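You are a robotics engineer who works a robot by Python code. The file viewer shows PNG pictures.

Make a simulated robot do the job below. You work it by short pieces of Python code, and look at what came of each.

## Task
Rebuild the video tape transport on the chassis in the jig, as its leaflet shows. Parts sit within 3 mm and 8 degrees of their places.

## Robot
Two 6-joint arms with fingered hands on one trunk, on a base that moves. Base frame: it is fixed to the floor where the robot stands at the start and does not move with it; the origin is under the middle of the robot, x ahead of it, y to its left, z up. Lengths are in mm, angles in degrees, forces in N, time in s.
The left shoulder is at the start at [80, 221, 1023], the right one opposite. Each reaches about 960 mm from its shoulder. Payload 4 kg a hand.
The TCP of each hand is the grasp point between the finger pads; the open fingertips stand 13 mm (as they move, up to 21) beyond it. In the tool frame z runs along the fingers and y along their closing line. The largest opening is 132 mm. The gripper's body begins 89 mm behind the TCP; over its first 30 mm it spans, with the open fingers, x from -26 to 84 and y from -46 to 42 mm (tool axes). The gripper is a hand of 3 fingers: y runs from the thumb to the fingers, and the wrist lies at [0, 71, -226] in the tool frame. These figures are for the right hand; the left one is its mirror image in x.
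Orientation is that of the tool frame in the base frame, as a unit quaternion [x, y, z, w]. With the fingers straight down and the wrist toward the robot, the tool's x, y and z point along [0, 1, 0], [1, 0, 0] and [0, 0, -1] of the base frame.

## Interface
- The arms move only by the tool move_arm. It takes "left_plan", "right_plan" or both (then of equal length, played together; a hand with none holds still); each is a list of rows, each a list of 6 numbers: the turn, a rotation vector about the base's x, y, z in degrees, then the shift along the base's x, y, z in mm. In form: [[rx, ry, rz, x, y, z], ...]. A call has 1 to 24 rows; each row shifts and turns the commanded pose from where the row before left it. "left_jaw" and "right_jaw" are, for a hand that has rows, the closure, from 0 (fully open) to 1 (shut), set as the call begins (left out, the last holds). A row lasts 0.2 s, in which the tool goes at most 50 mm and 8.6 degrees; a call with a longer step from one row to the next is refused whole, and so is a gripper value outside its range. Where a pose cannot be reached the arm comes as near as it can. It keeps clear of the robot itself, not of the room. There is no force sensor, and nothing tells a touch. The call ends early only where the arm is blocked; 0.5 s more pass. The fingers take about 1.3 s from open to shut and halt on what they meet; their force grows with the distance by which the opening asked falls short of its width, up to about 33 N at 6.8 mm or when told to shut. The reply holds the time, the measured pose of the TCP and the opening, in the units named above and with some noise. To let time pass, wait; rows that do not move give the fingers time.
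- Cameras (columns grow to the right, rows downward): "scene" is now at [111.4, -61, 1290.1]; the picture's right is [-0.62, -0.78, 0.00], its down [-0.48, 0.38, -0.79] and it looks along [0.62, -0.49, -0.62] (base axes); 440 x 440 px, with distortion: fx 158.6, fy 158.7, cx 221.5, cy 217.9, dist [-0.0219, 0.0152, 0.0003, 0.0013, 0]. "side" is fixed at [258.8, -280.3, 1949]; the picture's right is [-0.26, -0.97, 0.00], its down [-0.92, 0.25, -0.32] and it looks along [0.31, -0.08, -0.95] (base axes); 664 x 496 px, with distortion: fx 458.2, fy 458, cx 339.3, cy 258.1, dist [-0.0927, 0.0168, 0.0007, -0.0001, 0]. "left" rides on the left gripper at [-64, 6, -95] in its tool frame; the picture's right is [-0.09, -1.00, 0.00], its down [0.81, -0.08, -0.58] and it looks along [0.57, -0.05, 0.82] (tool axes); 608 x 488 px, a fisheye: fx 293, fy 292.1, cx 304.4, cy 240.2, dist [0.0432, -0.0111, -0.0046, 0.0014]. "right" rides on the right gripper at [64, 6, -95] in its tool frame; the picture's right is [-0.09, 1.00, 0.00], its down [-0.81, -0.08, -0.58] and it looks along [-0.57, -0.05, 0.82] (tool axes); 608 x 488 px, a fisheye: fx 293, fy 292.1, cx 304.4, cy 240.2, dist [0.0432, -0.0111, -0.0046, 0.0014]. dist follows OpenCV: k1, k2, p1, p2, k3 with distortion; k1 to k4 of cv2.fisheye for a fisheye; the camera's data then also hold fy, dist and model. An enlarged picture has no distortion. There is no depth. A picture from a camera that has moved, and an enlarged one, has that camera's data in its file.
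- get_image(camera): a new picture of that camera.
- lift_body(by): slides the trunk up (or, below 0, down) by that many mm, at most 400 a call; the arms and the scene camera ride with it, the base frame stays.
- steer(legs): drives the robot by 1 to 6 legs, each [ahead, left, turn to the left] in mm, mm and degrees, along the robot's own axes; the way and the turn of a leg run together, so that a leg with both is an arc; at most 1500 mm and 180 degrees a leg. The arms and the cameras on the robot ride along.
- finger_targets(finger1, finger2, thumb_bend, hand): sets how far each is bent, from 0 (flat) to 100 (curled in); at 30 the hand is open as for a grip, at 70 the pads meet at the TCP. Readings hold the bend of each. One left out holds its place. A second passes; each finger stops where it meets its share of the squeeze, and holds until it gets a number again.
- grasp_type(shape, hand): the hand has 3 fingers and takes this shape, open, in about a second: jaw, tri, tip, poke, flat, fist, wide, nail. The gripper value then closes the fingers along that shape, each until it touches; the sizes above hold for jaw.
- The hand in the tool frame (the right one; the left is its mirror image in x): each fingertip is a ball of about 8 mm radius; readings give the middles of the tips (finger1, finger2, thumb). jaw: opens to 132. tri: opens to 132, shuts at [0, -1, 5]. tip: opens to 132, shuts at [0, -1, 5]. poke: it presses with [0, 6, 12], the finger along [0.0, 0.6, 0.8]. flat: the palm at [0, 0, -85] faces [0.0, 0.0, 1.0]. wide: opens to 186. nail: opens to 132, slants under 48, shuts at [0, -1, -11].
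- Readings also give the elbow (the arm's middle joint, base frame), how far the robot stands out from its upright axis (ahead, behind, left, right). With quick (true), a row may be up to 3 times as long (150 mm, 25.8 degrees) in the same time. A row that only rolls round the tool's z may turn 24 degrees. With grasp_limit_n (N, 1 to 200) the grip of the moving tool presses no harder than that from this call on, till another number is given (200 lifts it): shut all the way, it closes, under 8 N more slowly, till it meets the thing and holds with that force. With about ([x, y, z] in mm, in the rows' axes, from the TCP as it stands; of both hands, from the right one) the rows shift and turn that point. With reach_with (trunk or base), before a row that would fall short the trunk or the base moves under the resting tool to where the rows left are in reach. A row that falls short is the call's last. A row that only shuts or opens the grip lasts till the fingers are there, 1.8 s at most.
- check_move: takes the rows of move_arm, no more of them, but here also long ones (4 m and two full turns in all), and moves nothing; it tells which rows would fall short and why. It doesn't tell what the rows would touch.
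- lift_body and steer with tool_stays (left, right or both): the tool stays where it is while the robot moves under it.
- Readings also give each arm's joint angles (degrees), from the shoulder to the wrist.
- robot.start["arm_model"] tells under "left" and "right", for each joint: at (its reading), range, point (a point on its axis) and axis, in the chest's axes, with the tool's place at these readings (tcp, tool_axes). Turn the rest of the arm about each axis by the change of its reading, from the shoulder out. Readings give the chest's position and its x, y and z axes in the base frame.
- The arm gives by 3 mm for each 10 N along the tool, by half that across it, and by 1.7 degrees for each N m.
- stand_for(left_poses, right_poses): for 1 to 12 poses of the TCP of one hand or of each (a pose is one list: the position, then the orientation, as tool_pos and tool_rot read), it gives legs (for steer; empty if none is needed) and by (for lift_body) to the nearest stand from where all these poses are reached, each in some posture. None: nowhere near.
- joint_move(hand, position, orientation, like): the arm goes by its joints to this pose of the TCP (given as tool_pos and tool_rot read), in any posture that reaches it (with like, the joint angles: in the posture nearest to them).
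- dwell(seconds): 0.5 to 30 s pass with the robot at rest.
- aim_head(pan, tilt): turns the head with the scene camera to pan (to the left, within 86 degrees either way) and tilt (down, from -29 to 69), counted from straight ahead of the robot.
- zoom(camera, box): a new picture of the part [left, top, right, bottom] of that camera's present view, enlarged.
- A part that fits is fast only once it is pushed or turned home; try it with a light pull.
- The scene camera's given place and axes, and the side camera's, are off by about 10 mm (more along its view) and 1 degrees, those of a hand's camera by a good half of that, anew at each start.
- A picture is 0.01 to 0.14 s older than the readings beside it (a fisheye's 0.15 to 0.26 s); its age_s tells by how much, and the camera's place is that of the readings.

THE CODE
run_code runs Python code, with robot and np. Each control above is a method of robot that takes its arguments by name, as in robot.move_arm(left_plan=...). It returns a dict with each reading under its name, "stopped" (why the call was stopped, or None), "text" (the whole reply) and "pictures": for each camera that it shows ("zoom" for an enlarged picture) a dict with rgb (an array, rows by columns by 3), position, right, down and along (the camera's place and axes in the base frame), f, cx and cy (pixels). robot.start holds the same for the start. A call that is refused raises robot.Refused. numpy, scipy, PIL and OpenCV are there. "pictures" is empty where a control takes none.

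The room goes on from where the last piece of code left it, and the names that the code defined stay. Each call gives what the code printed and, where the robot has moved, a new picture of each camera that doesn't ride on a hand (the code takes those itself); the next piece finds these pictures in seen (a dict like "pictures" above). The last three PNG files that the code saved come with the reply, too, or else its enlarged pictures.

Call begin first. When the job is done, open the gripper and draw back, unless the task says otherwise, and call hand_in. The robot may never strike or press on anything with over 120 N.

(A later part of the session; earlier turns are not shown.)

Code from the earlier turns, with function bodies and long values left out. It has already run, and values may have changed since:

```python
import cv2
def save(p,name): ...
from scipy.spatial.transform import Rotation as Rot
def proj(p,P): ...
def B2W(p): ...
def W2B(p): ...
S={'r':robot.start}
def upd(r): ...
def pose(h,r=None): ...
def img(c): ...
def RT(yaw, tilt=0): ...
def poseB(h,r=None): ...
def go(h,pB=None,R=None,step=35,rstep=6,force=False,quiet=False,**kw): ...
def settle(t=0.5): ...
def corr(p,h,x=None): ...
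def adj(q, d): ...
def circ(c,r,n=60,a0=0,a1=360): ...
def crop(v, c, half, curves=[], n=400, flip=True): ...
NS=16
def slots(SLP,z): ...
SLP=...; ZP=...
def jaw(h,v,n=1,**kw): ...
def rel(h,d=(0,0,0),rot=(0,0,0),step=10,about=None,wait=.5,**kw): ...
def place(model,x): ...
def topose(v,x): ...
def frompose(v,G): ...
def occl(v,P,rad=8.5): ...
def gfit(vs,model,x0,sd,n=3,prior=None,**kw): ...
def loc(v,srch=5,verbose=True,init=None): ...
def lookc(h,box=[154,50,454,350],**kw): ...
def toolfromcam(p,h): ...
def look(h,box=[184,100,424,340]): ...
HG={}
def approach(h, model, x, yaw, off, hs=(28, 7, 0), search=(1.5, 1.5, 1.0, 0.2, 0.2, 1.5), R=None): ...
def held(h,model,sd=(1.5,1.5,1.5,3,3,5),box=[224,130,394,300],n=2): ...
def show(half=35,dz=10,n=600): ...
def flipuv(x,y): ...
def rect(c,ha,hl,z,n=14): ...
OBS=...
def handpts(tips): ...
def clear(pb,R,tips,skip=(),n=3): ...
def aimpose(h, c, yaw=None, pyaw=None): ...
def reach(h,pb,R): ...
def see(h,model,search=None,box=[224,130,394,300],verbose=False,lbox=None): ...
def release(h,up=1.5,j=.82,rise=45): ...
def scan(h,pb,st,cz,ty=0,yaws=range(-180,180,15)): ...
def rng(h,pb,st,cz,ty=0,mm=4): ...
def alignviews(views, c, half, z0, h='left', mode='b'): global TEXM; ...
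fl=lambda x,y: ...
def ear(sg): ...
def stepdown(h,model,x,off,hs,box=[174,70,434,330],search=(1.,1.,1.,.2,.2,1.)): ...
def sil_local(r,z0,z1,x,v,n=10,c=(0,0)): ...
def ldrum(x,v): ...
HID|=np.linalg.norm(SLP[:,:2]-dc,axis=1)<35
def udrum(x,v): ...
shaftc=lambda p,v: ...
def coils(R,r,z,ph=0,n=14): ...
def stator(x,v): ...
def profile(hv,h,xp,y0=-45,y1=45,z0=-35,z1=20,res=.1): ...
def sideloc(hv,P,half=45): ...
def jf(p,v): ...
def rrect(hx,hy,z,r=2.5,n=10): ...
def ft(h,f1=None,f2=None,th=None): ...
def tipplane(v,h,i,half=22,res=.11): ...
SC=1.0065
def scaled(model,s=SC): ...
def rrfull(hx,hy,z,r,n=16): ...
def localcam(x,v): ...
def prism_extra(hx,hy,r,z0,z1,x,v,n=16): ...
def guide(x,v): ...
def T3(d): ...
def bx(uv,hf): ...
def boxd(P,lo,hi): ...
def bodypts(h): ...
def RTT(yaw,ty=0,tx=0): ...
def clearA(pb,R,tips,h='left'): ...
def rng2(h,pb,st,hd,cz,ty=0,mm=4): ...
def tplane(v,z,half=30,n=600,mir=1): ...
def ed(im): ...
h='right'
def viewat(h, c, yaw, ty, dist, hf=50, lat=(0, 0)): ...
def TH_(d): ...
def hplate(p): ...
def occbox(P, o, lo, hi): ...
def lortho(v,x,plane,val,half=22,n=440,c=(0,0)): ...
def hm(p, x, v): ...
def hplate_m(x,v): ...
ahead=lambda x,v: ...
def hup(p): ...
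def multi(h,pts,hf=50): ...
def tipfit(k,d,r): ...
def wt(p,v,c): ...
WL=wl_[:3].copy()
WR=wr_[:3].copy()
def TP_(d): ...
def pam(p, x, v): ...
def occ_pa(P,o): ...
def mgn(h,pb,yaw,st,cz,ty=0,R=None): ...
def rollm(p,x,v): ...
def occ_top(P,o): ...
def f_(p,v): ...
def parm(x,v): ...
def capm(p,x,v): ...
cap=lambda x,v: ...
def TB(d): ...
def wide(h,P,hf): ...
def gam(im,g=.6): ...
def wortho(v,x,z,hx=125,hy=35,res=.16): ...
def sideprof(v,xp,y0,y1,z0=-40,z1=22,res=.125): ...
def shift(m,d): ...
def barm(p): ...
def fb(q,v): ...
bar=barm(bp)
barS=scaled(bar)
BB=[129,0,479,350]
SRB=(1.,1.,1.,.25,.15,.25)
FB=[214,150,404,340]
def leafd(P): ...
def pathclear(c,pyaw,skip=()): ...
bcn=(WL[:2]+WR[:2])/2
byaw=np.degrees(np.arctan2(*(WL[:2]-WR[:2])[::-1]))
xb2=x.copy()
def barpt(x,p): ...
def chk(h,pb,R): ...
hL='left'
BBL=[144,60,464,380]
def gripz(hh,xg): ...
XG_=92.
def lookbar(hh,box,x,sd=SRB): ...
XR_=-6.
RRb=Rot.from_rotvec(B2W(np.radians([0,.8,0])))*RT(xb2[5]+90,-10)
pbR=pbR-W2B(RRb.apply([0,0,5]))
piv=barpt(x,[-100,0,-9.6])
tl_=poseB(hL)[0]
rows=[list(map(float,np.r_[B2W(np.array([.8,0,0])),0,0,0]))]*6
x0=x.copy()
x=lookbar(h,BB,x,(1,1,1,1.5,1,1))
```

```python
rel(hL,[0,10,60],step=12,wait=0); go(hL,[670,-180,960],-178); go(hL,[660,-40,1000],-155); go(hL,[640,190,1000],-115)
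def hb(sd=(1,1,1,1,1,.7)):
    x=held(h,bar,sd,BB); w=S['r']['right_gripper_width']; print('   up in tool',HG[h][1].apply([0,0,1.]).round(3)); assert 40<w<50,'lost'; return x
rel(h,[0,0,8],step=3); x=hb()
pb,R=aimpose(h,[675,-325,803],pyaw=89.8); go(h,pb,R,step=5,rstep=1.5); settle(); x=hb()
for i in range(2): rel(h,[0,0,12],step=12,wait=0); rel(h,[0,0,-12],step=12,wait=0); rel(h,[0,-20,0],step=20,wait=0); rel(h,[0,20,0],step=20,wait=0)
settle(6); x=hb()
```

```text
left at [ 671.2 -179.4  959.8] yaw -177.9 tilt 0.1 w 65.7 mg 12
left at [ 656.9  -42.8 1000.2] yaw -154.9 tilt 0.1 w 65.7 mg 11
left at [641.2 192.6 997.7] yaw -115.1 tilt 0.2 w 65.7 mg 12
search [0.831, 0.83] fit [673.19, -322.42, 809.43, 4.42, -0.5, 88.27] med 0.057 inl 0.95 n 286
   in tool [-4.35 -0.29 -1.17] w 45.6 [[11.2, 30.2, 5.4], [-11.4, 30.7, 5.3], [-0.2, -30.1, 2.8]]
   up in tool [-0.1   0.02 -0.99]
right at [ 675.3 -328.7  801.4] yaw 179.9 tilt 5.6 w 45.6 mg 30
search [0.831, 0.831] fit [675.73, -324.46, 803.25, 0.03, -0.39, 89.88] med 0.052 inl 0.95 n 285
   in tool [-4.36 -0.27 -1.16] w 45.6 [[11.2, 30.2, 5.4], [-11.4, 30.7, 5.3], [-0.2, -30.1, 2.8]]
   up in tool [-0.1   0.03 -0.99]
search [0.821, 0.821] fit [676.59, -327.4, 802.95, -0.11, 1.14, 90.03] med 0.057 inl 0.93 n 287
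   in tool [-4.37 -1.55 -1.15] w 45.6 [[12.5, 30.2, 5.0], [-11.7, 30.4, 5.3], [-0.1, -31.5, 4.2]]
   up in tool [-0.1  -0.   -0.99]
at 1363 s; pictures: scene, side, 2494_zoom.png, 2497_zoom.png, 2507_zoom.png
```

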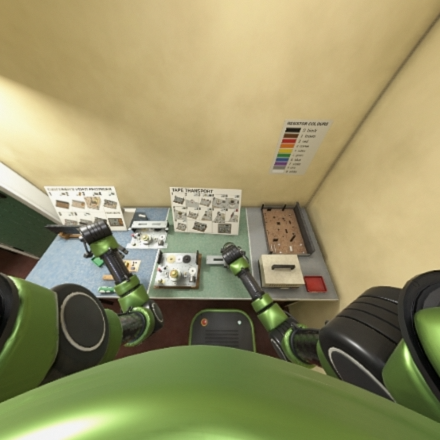

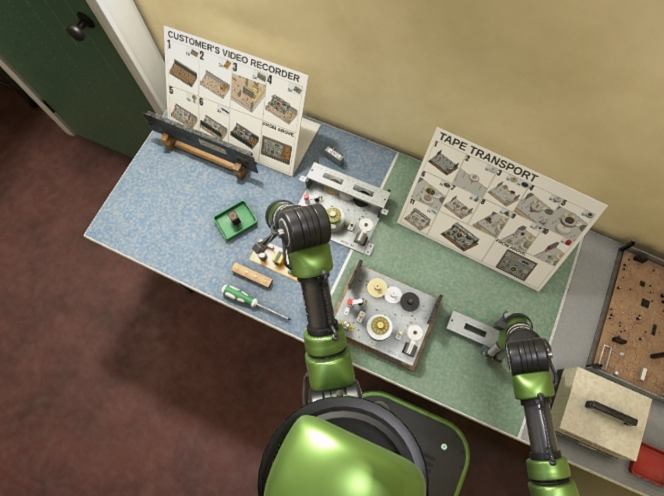

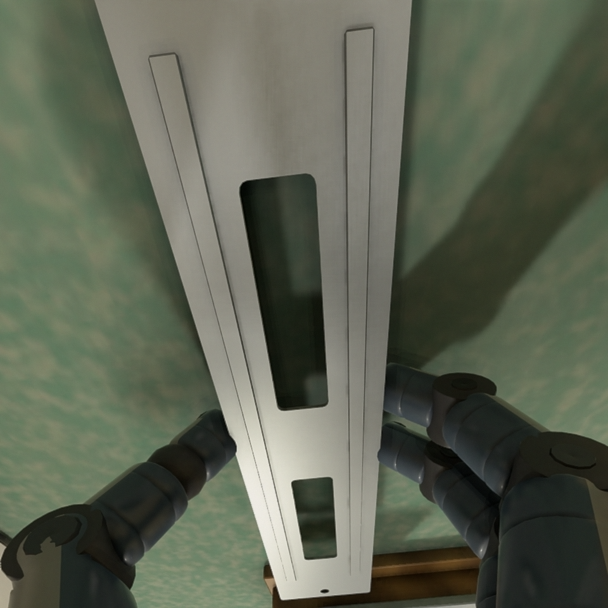

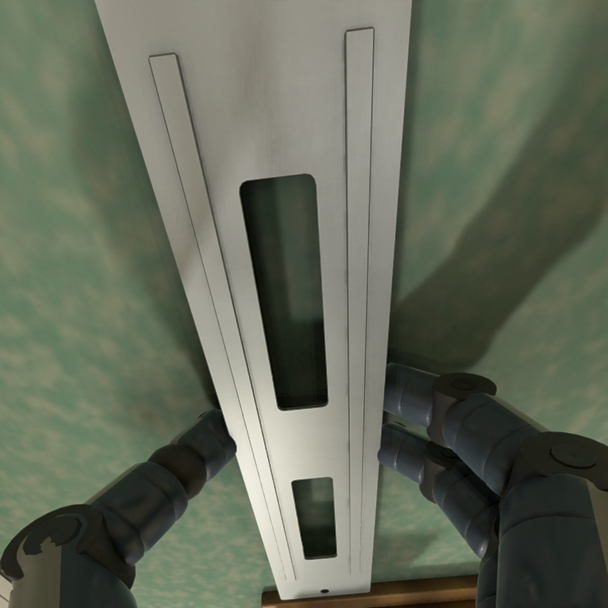

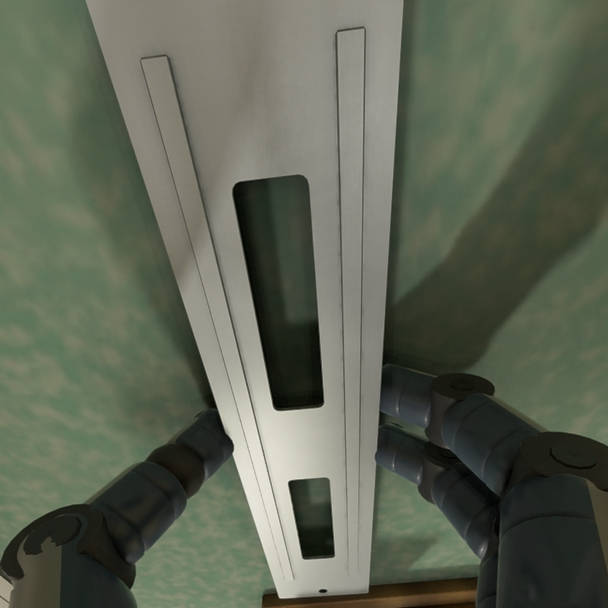

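```python
rel(h,[0,0,40],step=7); x=hb(); rel(h,[0,0,50],step=7); x=hb(); assert HG[h][0][2]<.5 and x[2]>886
pb,R=aimpose(h,np.r_[bcn,891],pyaw=byaw); go(h,pb,R,step=10,rstep=2); settle(); x=hb()
LB2=[124,0,544,420]
S['inl']=0; x=see(h,barS,search=(.7,.7,.7,.7,.5,.4),box=BB,verbose=True,lbox=LB2)
v=S['last'][0]; P_,T_=slots(SLP,ZP); save(crop(v,np.r_[bcn-[30,0],ZP],150,[(P_,T_),S['last'][3]],n=1000),'o.png')
```

```text
search [0.822, 0.822] fit [675.08, -327.59, 842.38, -0.17, 0.7, 90.02] med 0.064 inl 0.89 n 287
   in tool [-4.37 -0.79 -0.88] w 45.0 [[11.7, 31.0, 5.2], [-11.6, 31.5, 5.1], [0.1, -30.9, 3.8]]
   up in tool [-0.1   0.01 -0.99]
search [0.792, 0.792] fit [675.55, -327.1, 891.51, -0.23, 0.46, 89.92] med 0.061 inl 0.84 n 285
   in tool [-4.38 -0.77 -0.84] w 45.0 [[11.7, 31.0, 5.2], [-11.6, 31.5, 5.1], [0.1, -30.9, 3.8]]
   up in tool [-0.1   0.01 -0.99]
right at [676.3 -61.3 891.3] yaw 180.0 tilt 5.3 w 44.8 mg 26
search [0.773, 0.773] fit [678.04, -57.76, 890.89, -0.35, -0.03, 89.93] med 0.062 inl 0.91 n 281
   in tool [-4.4  -0.75 -0.85] w 44.8 [[11.7, 31.0, 5.2], [-11.6, 31.5, 5.1], [0.1, -30.9, 3.8]]
   up in tool [-0.1   0.01 -0.99]
loc [-0.0, 0.0, 0.0, 0.36, -0.05, -0.63] slots 3 med 0.083
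search [0.77, 0.77] fit [678.42, -57.3, 889.71, -0.36, -0.02, 89.93] med 0.064 inl 0.91 n 281
part [678.42, -57.3, 889.71, -0.36, -0.02, 89.93] slip [-0.46, -0.03, 0.6] 0.0 deg inl 0.66 slots 3 w 44.8
at 1375 s; pictures: scene, side, o.png
```

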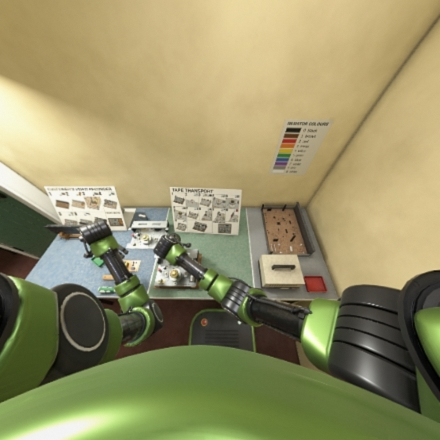

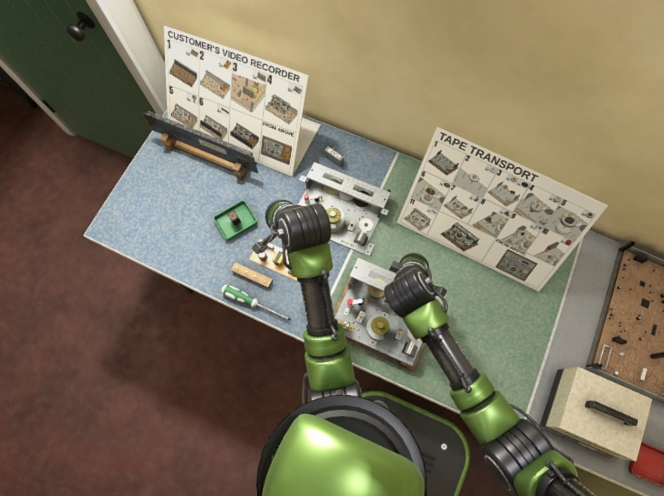

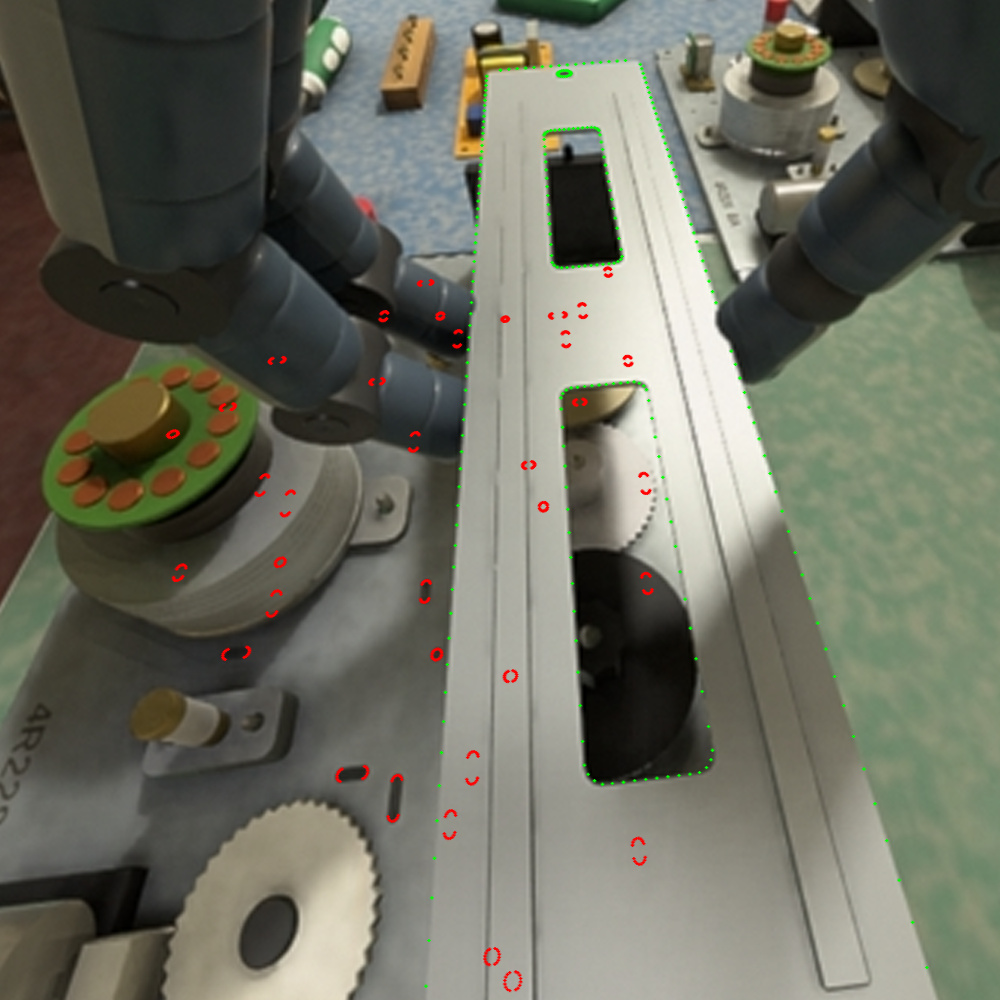

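```python
upd(robot.grasp_type(shape='jaw',hand=hL)); pL=corr(img(hL),hL); tL=toolfromcam(pL,hL); tipsO=S['r']['left_fingertips']
def fakeview(pb,R):
    p0,R0=tL; dR=R*R0.inv(); q=dict(pL); q['position']=B2W(pb)+dR.apply(np.array(pL['position'])-p0)
    for k in('right','down','along'): q[k]=dR.apply(pL[k])
    q['tool']=(B2W(pb),R); q['tips']=tipsO; return q
SLc=np.array([slots(SLP,ZP)[0][i*NS:(i+1)*NS].mean(0) for i in range(len(HID))]); good=(SLc[:,0]<650)&(SLc[:,1]>-40)&~HID
key=np.array([[677.5,51,862],[655,55,866],[700,55,866],[677,20,866],[677,-10,866],[655,0,866],[700,0,866]])
res=[]
for a_ in range(560,780,30):
    for l_ in range(100,230,25):
        for z_ in (900,930):
            for y_ in (-100,-115,-130,-140):
                for ty in (0,15):
                    R=RT(y_,ty); pb=np.array([a_,l_,z_],float); q=fakeview(pb,R)
                    if occl(q,key,11).any(): continue
                    uv=proj(q,B2W(key))
                    if (uv[:,1]>390).any() or (uv[:,1]<20).any() or (abs(uv[:,0]-304)>250).any(): continue
                    n=(~occl(q,SLc[good],11)).sum(); m=mgn(hL,pb,y_,(232,-301),1442,ty)
                    if m>6: res.append((n,-round(np.linalg.norm(W2B(q['position'])-key[0])),a_,l_,z_,y_,ty,round(m),W2B(q['position']).round(0).tolist()))
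print(good.sum(),len(res))
for r_ in sorted(res,reverse=True)[:14]: print(r_)
```

```text
10 89
(np.int64(10), -144, 740, 100, 900, -100, 0, 29, [676.0, 106.0, 995.0])
(np.int64(10), -164, 710, 100, 930, -100, 15, 34, [624.0, 110.0, 1005.0])
(np.int64(10), -165, 740, 100, 930, -115, 15, 38, [660.0, 131.0, 1005.0])
(np.int64(10), -171, 710, 100, 930, -115, 15, 33, [630.0, 131.0, 1005.0])
(np.int64(10), -172, 740, 100, 930, -100, 0, 25, [676.0, 106.0, 1025.0])
(np.int64(10), -174, 710, 125, 930, -100, 15, 35, [624.0, 135.0, 1005.0])
(np.int64(10), -176, 770, 100, 930, -130, 15, 24, [700.0, 151.0, 1005.0])
(np.int64(10), -176, 680, 100, 930, -100, 15, 30, [594.0, 110.0, 1005.0])
(np.int64(10), -179, 740, 125, 930, -115, 15, 37, [660.0, 156.0, 1005.0])
(np.int64(10), -181, 770, 100, 930, -115, 0, 34, [710.0, 122.0, 1025.0])
(np.int64(10), -181, 740, 125, 930, -100, 0, 27, [676.0, 131.0, 1025.0])
(np.int64(10), -187, 680, 100, 930, -130, 15, 17, [610.0, 151.0, 1005.0])
(np.int64(10), -192, 770, 125, 930, -115, 0, 35, [710.0, 147.0, 1025.0])
(np.int64(10), -194, 740, 150, 930, -100, 0, 29, [676.0, 156.0, 1025.0])
at 1376 s; pictures: scene, side
```

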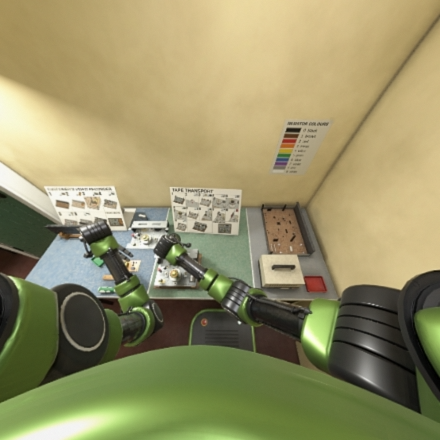

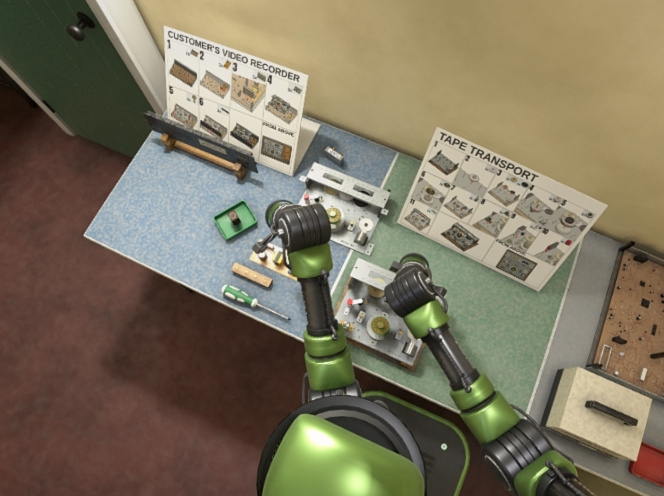

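```python
pbL=[745,150,935]; RLv=RT(-108,5); print(chk(hL,pbL,RLv)); go(hL,pbL,RLv,step=20); settle()
pL=corr(img(hL),hL); uvw=proj(pL,B2W([635,5,830])); uvp=proj(pL,B2W([677,45,865])); print(uvw,uvp)
wL=lookc(hL,bx(uvw,130),verbose=True); xl,cul=gfit(wL,barS,x,(1,1,1,.5,.5,.4),n=2)
zL=look(hL,bx(uvp,55)); zL2=adj(zL,wL['D'])
P_,T_=slots(SLP,ZP); save(np.hstack([crop(wL,[635,5,830],110,[(P_,T_),cul],n=800),crop(zL2,[677,51,870],36,[cul,circ(WL,1,16)],n=800)]),'o.png')
```

```text
('every row is in reach\nleft fingertips at the last pose, as now bent (base frame): [[601.0, -391.0, 930.0], [614.0, -410.0, 933.0], [731.0, -322.0, 934.0]]', 13)
left at [743.9 149.1 937.7] yaw -108.1 tilt 5.3 w 130.7 mg 20
[85.2  59.49] [118.68  98.59]
loc [0.01, 0.05, -0.05, 0.65, 0.62, -1.45] slots 13 med 0.067
search [0.777, 0.777] fit [678.05, -57.51, 888.99, -0.53, -0.19, 89.93] med 0.078 inl 0.75 n 307
at 1379 s; pictures: scene, side, o.png
```

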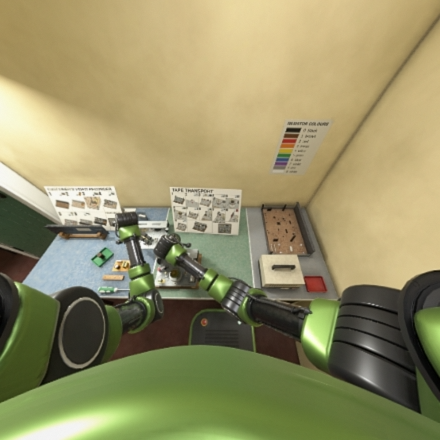

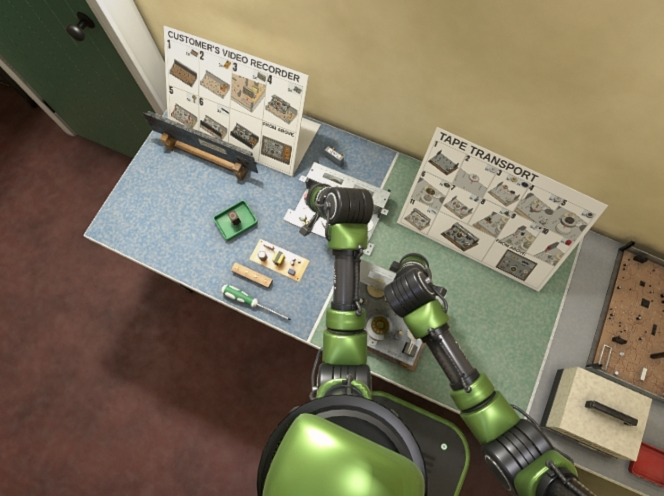

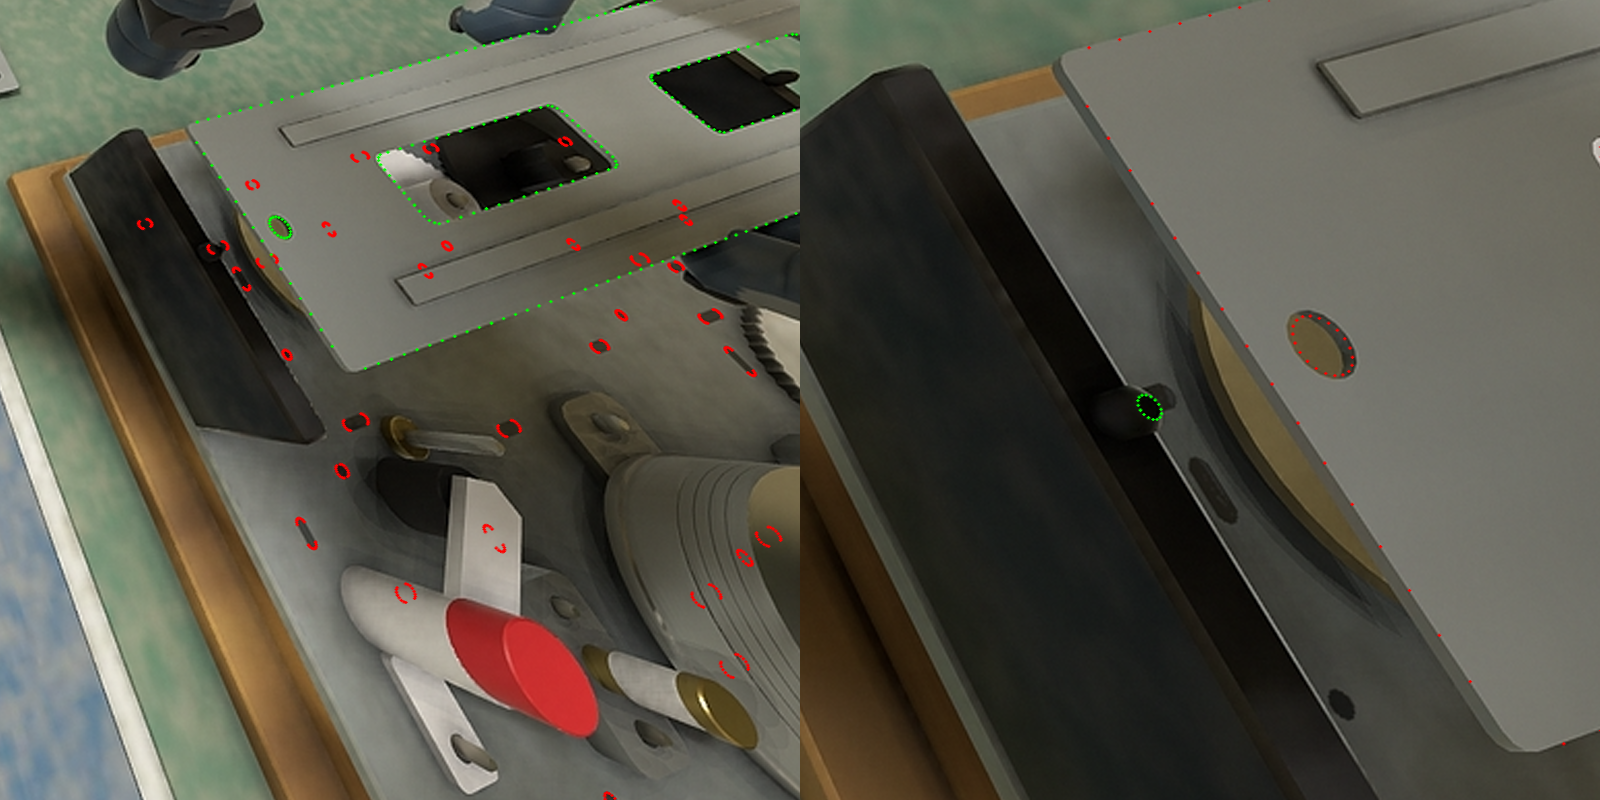

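```python
BWL=bx(uvw,130); BZL=bx(uvp,55)
def seebar(x0):
    assert 40<S['r']['right_gripper_width']<50,'lost'
    w=lookc(hL,BWL,verbose=False); z=adj(look(hL,BZL),w['D']); z['tool']=w['tool']
    vr=look(h,BB); xr,_=gfit(vr,bar,frompose(vr,HG[h]),(.7,.7,.7,.6,.6,.4),n=1); HG[h]=topose(vr,xr)
    x0=np.array(x0,float); x0[3:]=xr[3:]
    xl,cu=gfit([w,z],barS,x0,(1,1,1,.15,.3,.15),n=2); S['bv']=(w,z,xl,vr)
    eL=barpt(xl,[108*SC,0,0]); eR=barpt(xl,[-108*SC,0,0])
    print('\n BAR',xl.round(2).tolist(),'R-cam rot',xr[3:].round(2).tolist(),'holes off L',(eL-WL).round(2).tolist(),'R',(eR-WR).round(2).tolist(),'slots %.0f'%w['n'],'in tool',HG[h][0].round(2).tolist())
    return xl
def stepbar(x,z,gain=1.,level=True):
    e=np.r_[bcn,z]-x[:3]; rot=np.array([-x[3],-x[4],byaw-x[5]]) if level else np.zeros(3); rot[abs(rot)<[.12,.4,.12]]=0
    e[:2]*=gain; rel(h,e,rot,step=4); x1=x.copy(); x1[:3]+=e; return seebar(x1)
def showbar(n=700):
    w,z,xl,vr=S['bv']; return np.hstack([gam(crop(z,[677,51,862],30,[place(barS(xl,z),xl),circ(WL,1,16)],n=n)),gam(crop(w,[677,-60,860],130,[place(barS(xl,w),xl)],n=n))])
x=seebar(xl); x=stepbar(x,874); x=stepbar(x,868.5,.7); save(showbar(),'o.png')
```

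```text
search [0.726] fit [677.74, -57.87, 890.94, -0.34, -0.49, 89.9] med 0.068 inl 0.88 n 274
search [0.502, 0.502] fit [678.08, -57.33, 889.15, -0.5, -0.16, 89.9] med 0.093 inl 0.75 n 380

 BAR [678.08, -57.33, 889.15, -0.5, -0.16, 89.9] R-cam rot [-0.34, -0.49, 89.9] holes off L [0.71, 0.03, 24.83] R [0.95, 0.06, 26.89] slots 13 in tool [-4.39, -0.39, -0.9]
search [0.758] fit [676.91, -58.23, 877.14, 0.11, -0.25, 89.91] med 0.065 inl 0.91 n 274
search [0.582, 0.582] fit [676.8, -57.66, 874.85, -0.05, -0.17, 89.92] med 0.096 inl 0.81 n 415

 BAR [676.8, -57.66, 874.85, -0.05, -0.17, 89.92] R-cam rot [0.11, -0.25, 89.91] holes off L [-0.6, -0.29, 11.39] R [-0.29, -0.27, 11.73] slots 10 in tool [-4.38, -0.4, -0.88]
search [0.747] fit [676.51, -58.62, 870.52, 0.01, -0.09, 89.94] med 0.063 inl 0.88 n 270
search [0.61, 0.61] fit [677.56, -57.04, 869.28, 0.03, -0.52, 89.9] med 0.115 inl 0.75 n 432

 BAR [677.56, -57.04, 869.28, 0.03, -0.52, 89.9] R-cam rot [0.01, -0.09, 89.94] holes off L [0.19, 0.32, 5.96] R [0.43, 0.34, 6.01] slots 10 in tool [-4.38, -0.42, -0.9]
at 1382 s; pictures: scene, side, o.png
```

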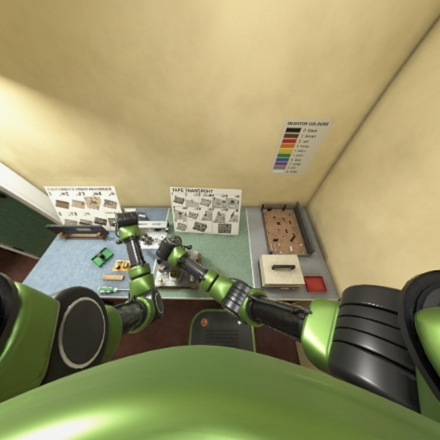

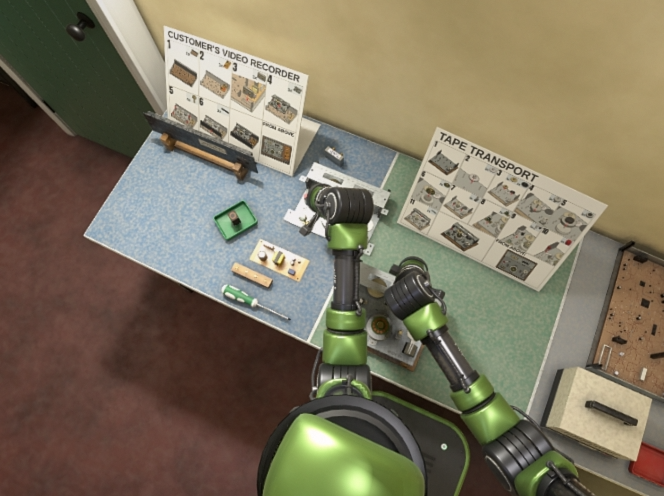

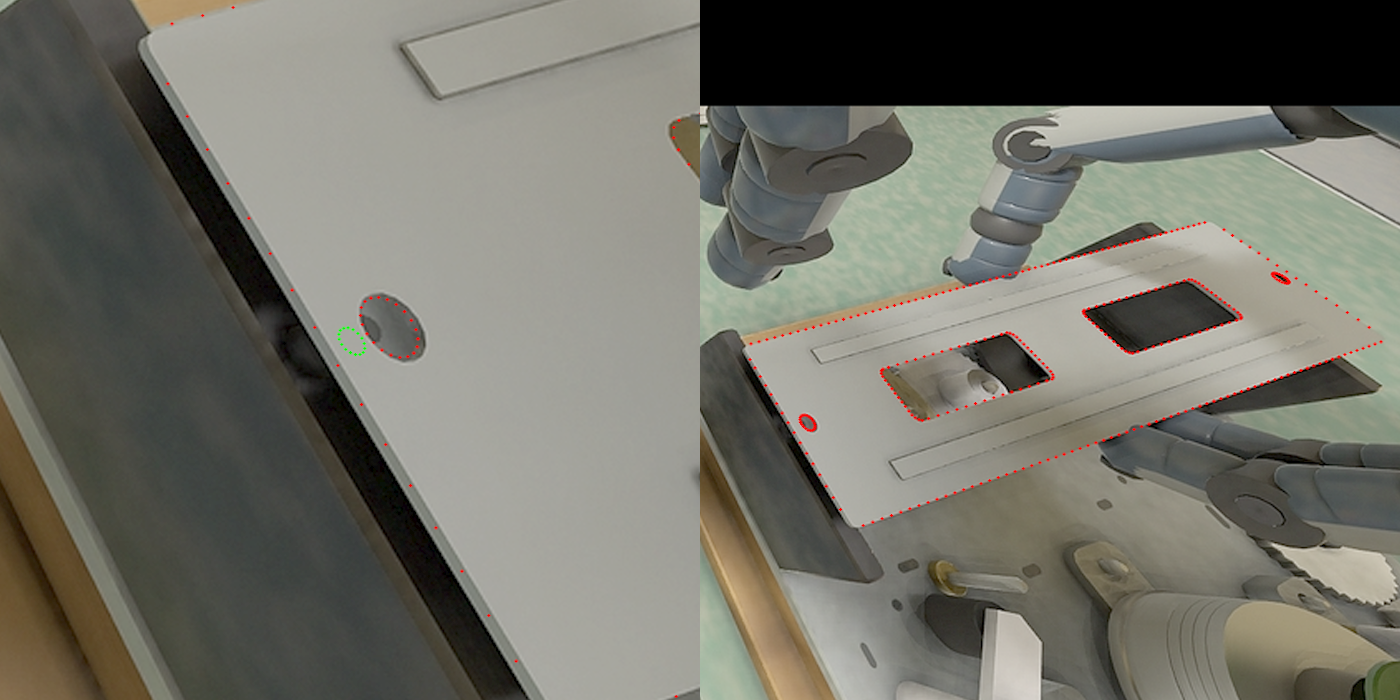

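```python
zc=x[2]
for zt in (866.5,865,863.5,862,860.5,859.4):
    e=np.clip(bcn-x[:2],-.6,.6)*.5; e[abs(e)<.1]=0
    rel(h,[e[0],e[1],zt-zc],step=1.5); x1=x.copy(); x1[2]+=zt-zc; zc=zt; x=seebar(x1); print('   lag %.2f'%(x[2]-zc))
    if x[2]-zc>1.6 or abs(x[3])>.55: print('resistance'); break
save(showbar(),'o.png')
```

```text
search [0.749] fit [676.15, -57.41, 868.22, 0.09, -0.21, 89.87] med 0.064 inl 0.88 n 269
search [0.6, 0.599] fit [677.38, -57.48, 865.84, -0.05, -0.44, 89.94] med 0.107 inl 0.72 n 418

 BAR [677.38, -57.48, 865.84, -0.05, -0.44, 89.94] R-cam rot [0.09, -0.21, 89.87] holes off L [-0.07, -0.11, 2.38] R [0.34, -0.09, 2.72] slots 8 in tool [-4.37, -0.41, -0.89]
   lag -0.66
search [0.763] fit [677.65, -58.18, 864.96, 0.02, -0.11, 89.98] med 0.058 inl 0.89 n 267
search [0.61, 0.61] fit [677.27, -57.68, 863.57, -0.06, -0.02, 89.94] med 0.103 inl 0.70 n 414

 BAR [677.27, -57.68, 863.57, -0.06, -0.02, 89.94] R-cam rot [0.02, -0.11, 89.98] holes off L [-0.18, -0.32, 0.09] R [0.22, -0.3, 0.46] slots 8 in tool [-4.36, -0.43, -0.88]
   lag -1.43
search [0.759] fit [676.47, -58.77, 863.3, 0.05, -0.18, 89.96] med 0.065 inl 0.88 n 272
search [0.618, 0.617] fit [677.2, -57.82, 862.26, -0.07, -0.23, 89.94] med 0.111 inl 0.74 n 425

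 BAR [677.2, -57.82, 862.26, -0.07, -0.23, 89.94] R-cam rot [0.05, -0.18, 89.96] holes off L [-0.26, -0.46, -1.24] R [0.16, -0.44, -0.83] slots 8 in tool [-4.39, -0.42, -0.87]
   lag -1.24
search [0.753] fit [676.04, -57.64, 863.84, 0.09, -0.14, 90.03] med 0.061 inl 0.89 n 271
search [0.604, 0.604] fit [677.08, -56.77, 860.9, -0.04, -0.22, 89.95] med 0.109 inl 0.76 n 426

 BAR [677.08, -56.77, 860.9, -0.04, -0.22, 89.95] R-cam rot [0.09, -0.14, 90.03] holes off L [-0.38, 0.59, -2.55] R [0.05, 0.61, -2.24] slots 8 in tool [-4.39, -0.42, -0.87]
   lag -1.10
search [0.734] fit [677.25, -58.14, 862.05, 0.02, -0.23, 89.89] med 0.065 inl 0.89 n 271
search [0.618, 0.617] fit [677.62, -57.48, 859.37, -0.05, -0.25, 89.93] med 0.120 inl 0.73 n 429

 BAR [677.62, -57.48, 859.37, -0.05, -0.25, 89.93] R-cam rot [0.02, -0.23, 89.89] holes off L [0.19, -0.11, -4.1] R [0.55, -0.09, -3.75] slots 8 in tool [-4.37, -0.39, -0.87]
   lag -1.13
search [0.733] fit [677.72, -58.6, 860.76, 0.11, -0.03, 89.85] med 0.061 inl 0.92 n 273
search [0.616, 0.615] fit [677.58, -57.47, 858.8, -0.02, -0.05, 89.93] med 0.106 inl 0.75 n 423

 BAR [677.58, -57.47, 858.8, -0.02, -0.05, 89.93] R-cam rot [0.11, -0.03, 89.85] holes off L [0.14, -0.11, -4.61] R [0.52, -0.09, -4.38] slots 9 in tool [-4.39, -0.41, -1.05]
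   lag -0.60
at 1389 s; pictures: scene, side, o.png
```

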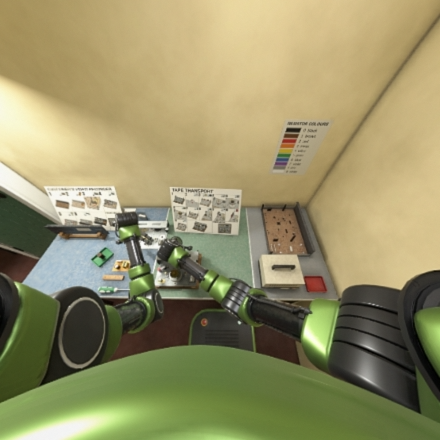

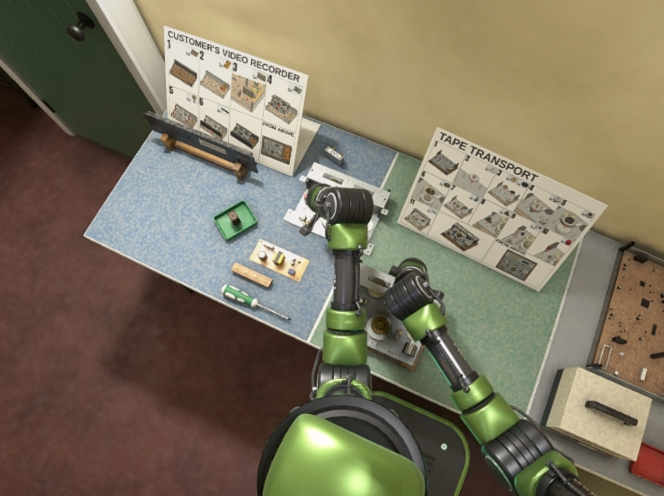

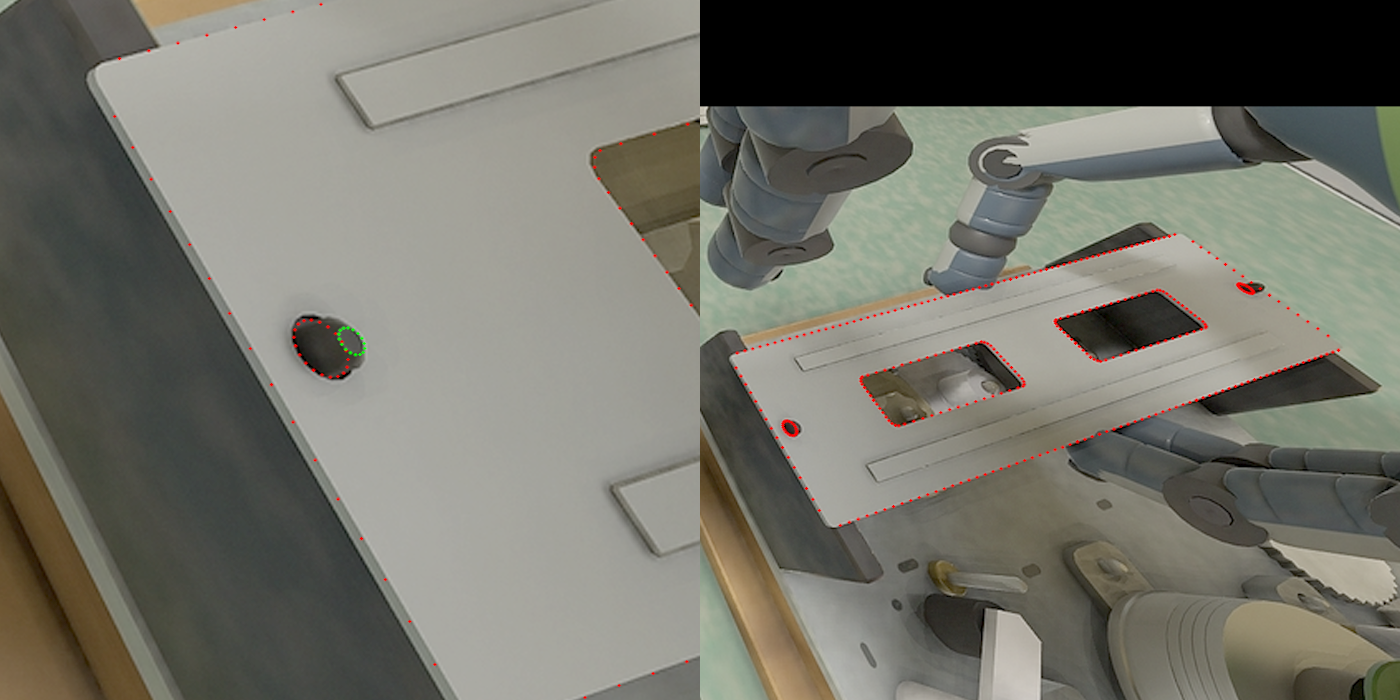

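```python
rel(h,[0,0,.3],wait=0); jaw(h,1.,grasp_limit_n=6); jaw(h,.5); settle(.5); print(S['r']['right_fingertips']); rel(h,[0,0,25],step=6,wait=0); rel(h,[0,0,60],step=15)
w=lookc(hL,BWL,verbose=True); z=adj(look(hL,BZL),w['D']); z['tool']=w['tool']; xl,cu=gfit([w,z],barS,x,(1,1,1,.3,.5,.3),n=2); S['bv']=(w,z,xl,None); XBAR=xl.copy()
OBS['bar']=('b',(652,702),(-172,58),860)
save(showbar(),'o.png')
```

```text
[[10.6, 40.8, 5.3], [-11.6, 41.5, 5.0], [1.0, -41.7, 4.8]]
loc [0.01, 0.07, -0.04, 0.66, 0.59, -1.53] slots 14 med 0.064
search [0.625, 0.625] fit [677.49, -57.63, 858.77, -0.13, -0.92, 89.92] med 0.092 inl 0.81 n 413
at 1395 s; pictures: scene, side, o.png
```

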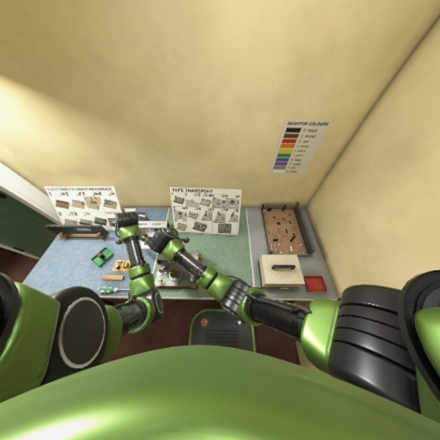

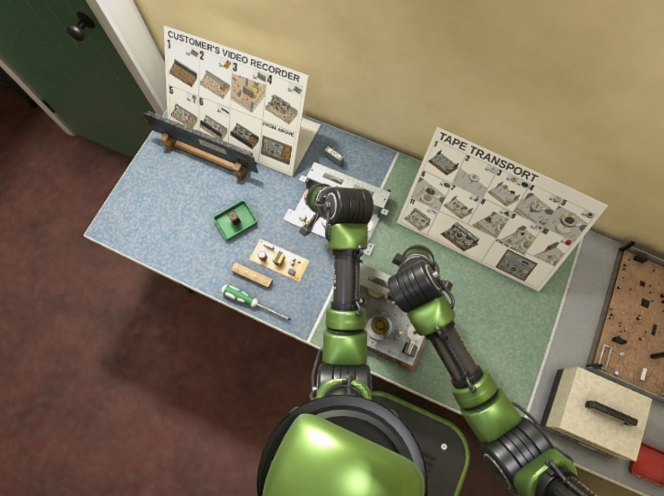

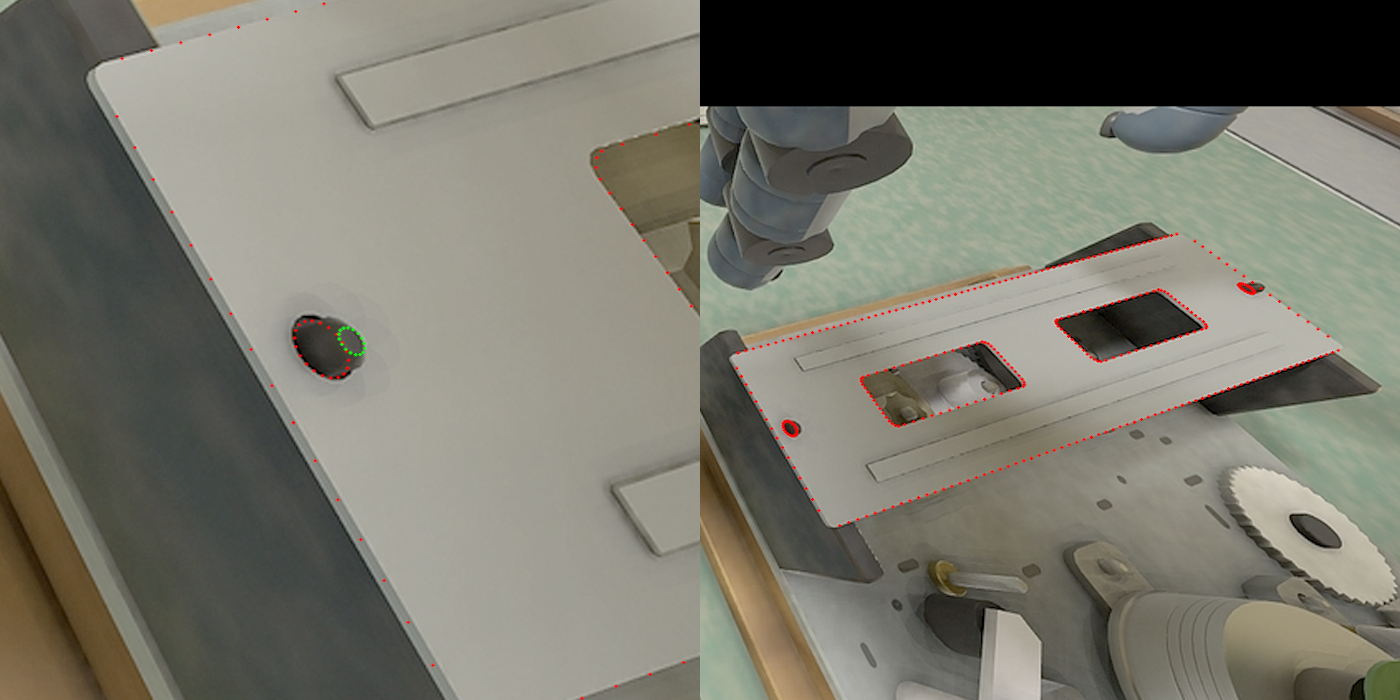

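```python
rel(h,[0,0,30],step=15,wait=0); go(h,[690,-380,1000],160); upd(robot.grasp_type(shape='jaw',hand=h))
go(hL,[700,150,990],RT(-105,0)); go(hL,[780,175,975],RT(-100,10)); settle(); fs=wide(hL,[835,170,810],150)
go(hL,[660,60,990],RT(-115,0))
for pb,yw_,ty in (([600,-57,990],-115,12),([600,-57,990],-120,12),([620,-57,990],-115,15)): print(reach(hL,pb,RT(yw_,ty)))
go(hL,[615,-57,990],RT(-118,15)); settle(); ff=wide(hL,[615,-57,830],150); ff=loc(ff)
save(np.hstack([crop(fs,[835,170,815],140,n=900),crop(ff,[620,-57,835],140,n=900)]),'o.png')
lz=wide(h,[900,-330,880],90); save(crop(lz,[900,-330,880],90,n=700),'l.png')
```

```text
right at [ 689.9 -379.4  999.2] yaw 160.3 tilt 0.6 w 66.0 mg 22
left at [702.7 153.8 989.6] yaw -104.7 tilt 0.2 w 130.7 mg 23
left at [779.1 172.6 976.8] yaw -100.3 tilt 9.5 w 130.7 mg 26
left at [659.5  59.2 989.3] yaw -115.0 tilt 0.3 w 130.7 mg 21
(7, array([  -6.,  -22.,    0.,  140.,  -34.,  -93., -114.]))
(6, array([  -5.,  -22.,    0.,  141.,  -31.,  -89., -119.]))
(8, array([  -5.,  -20.,    0.,  139.,  -32.,  -90., -113.]))
left at [615.2 -56.2 991.5] yaw -117.8 tilt 14.8 w 130.7 mg 7
loc [0.0, 0.0, 0.03, 0.94, 0.22, -2.68] slots 15 med 0.058
at 1406 s; pictures: scene, side, o.png, l.png
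```

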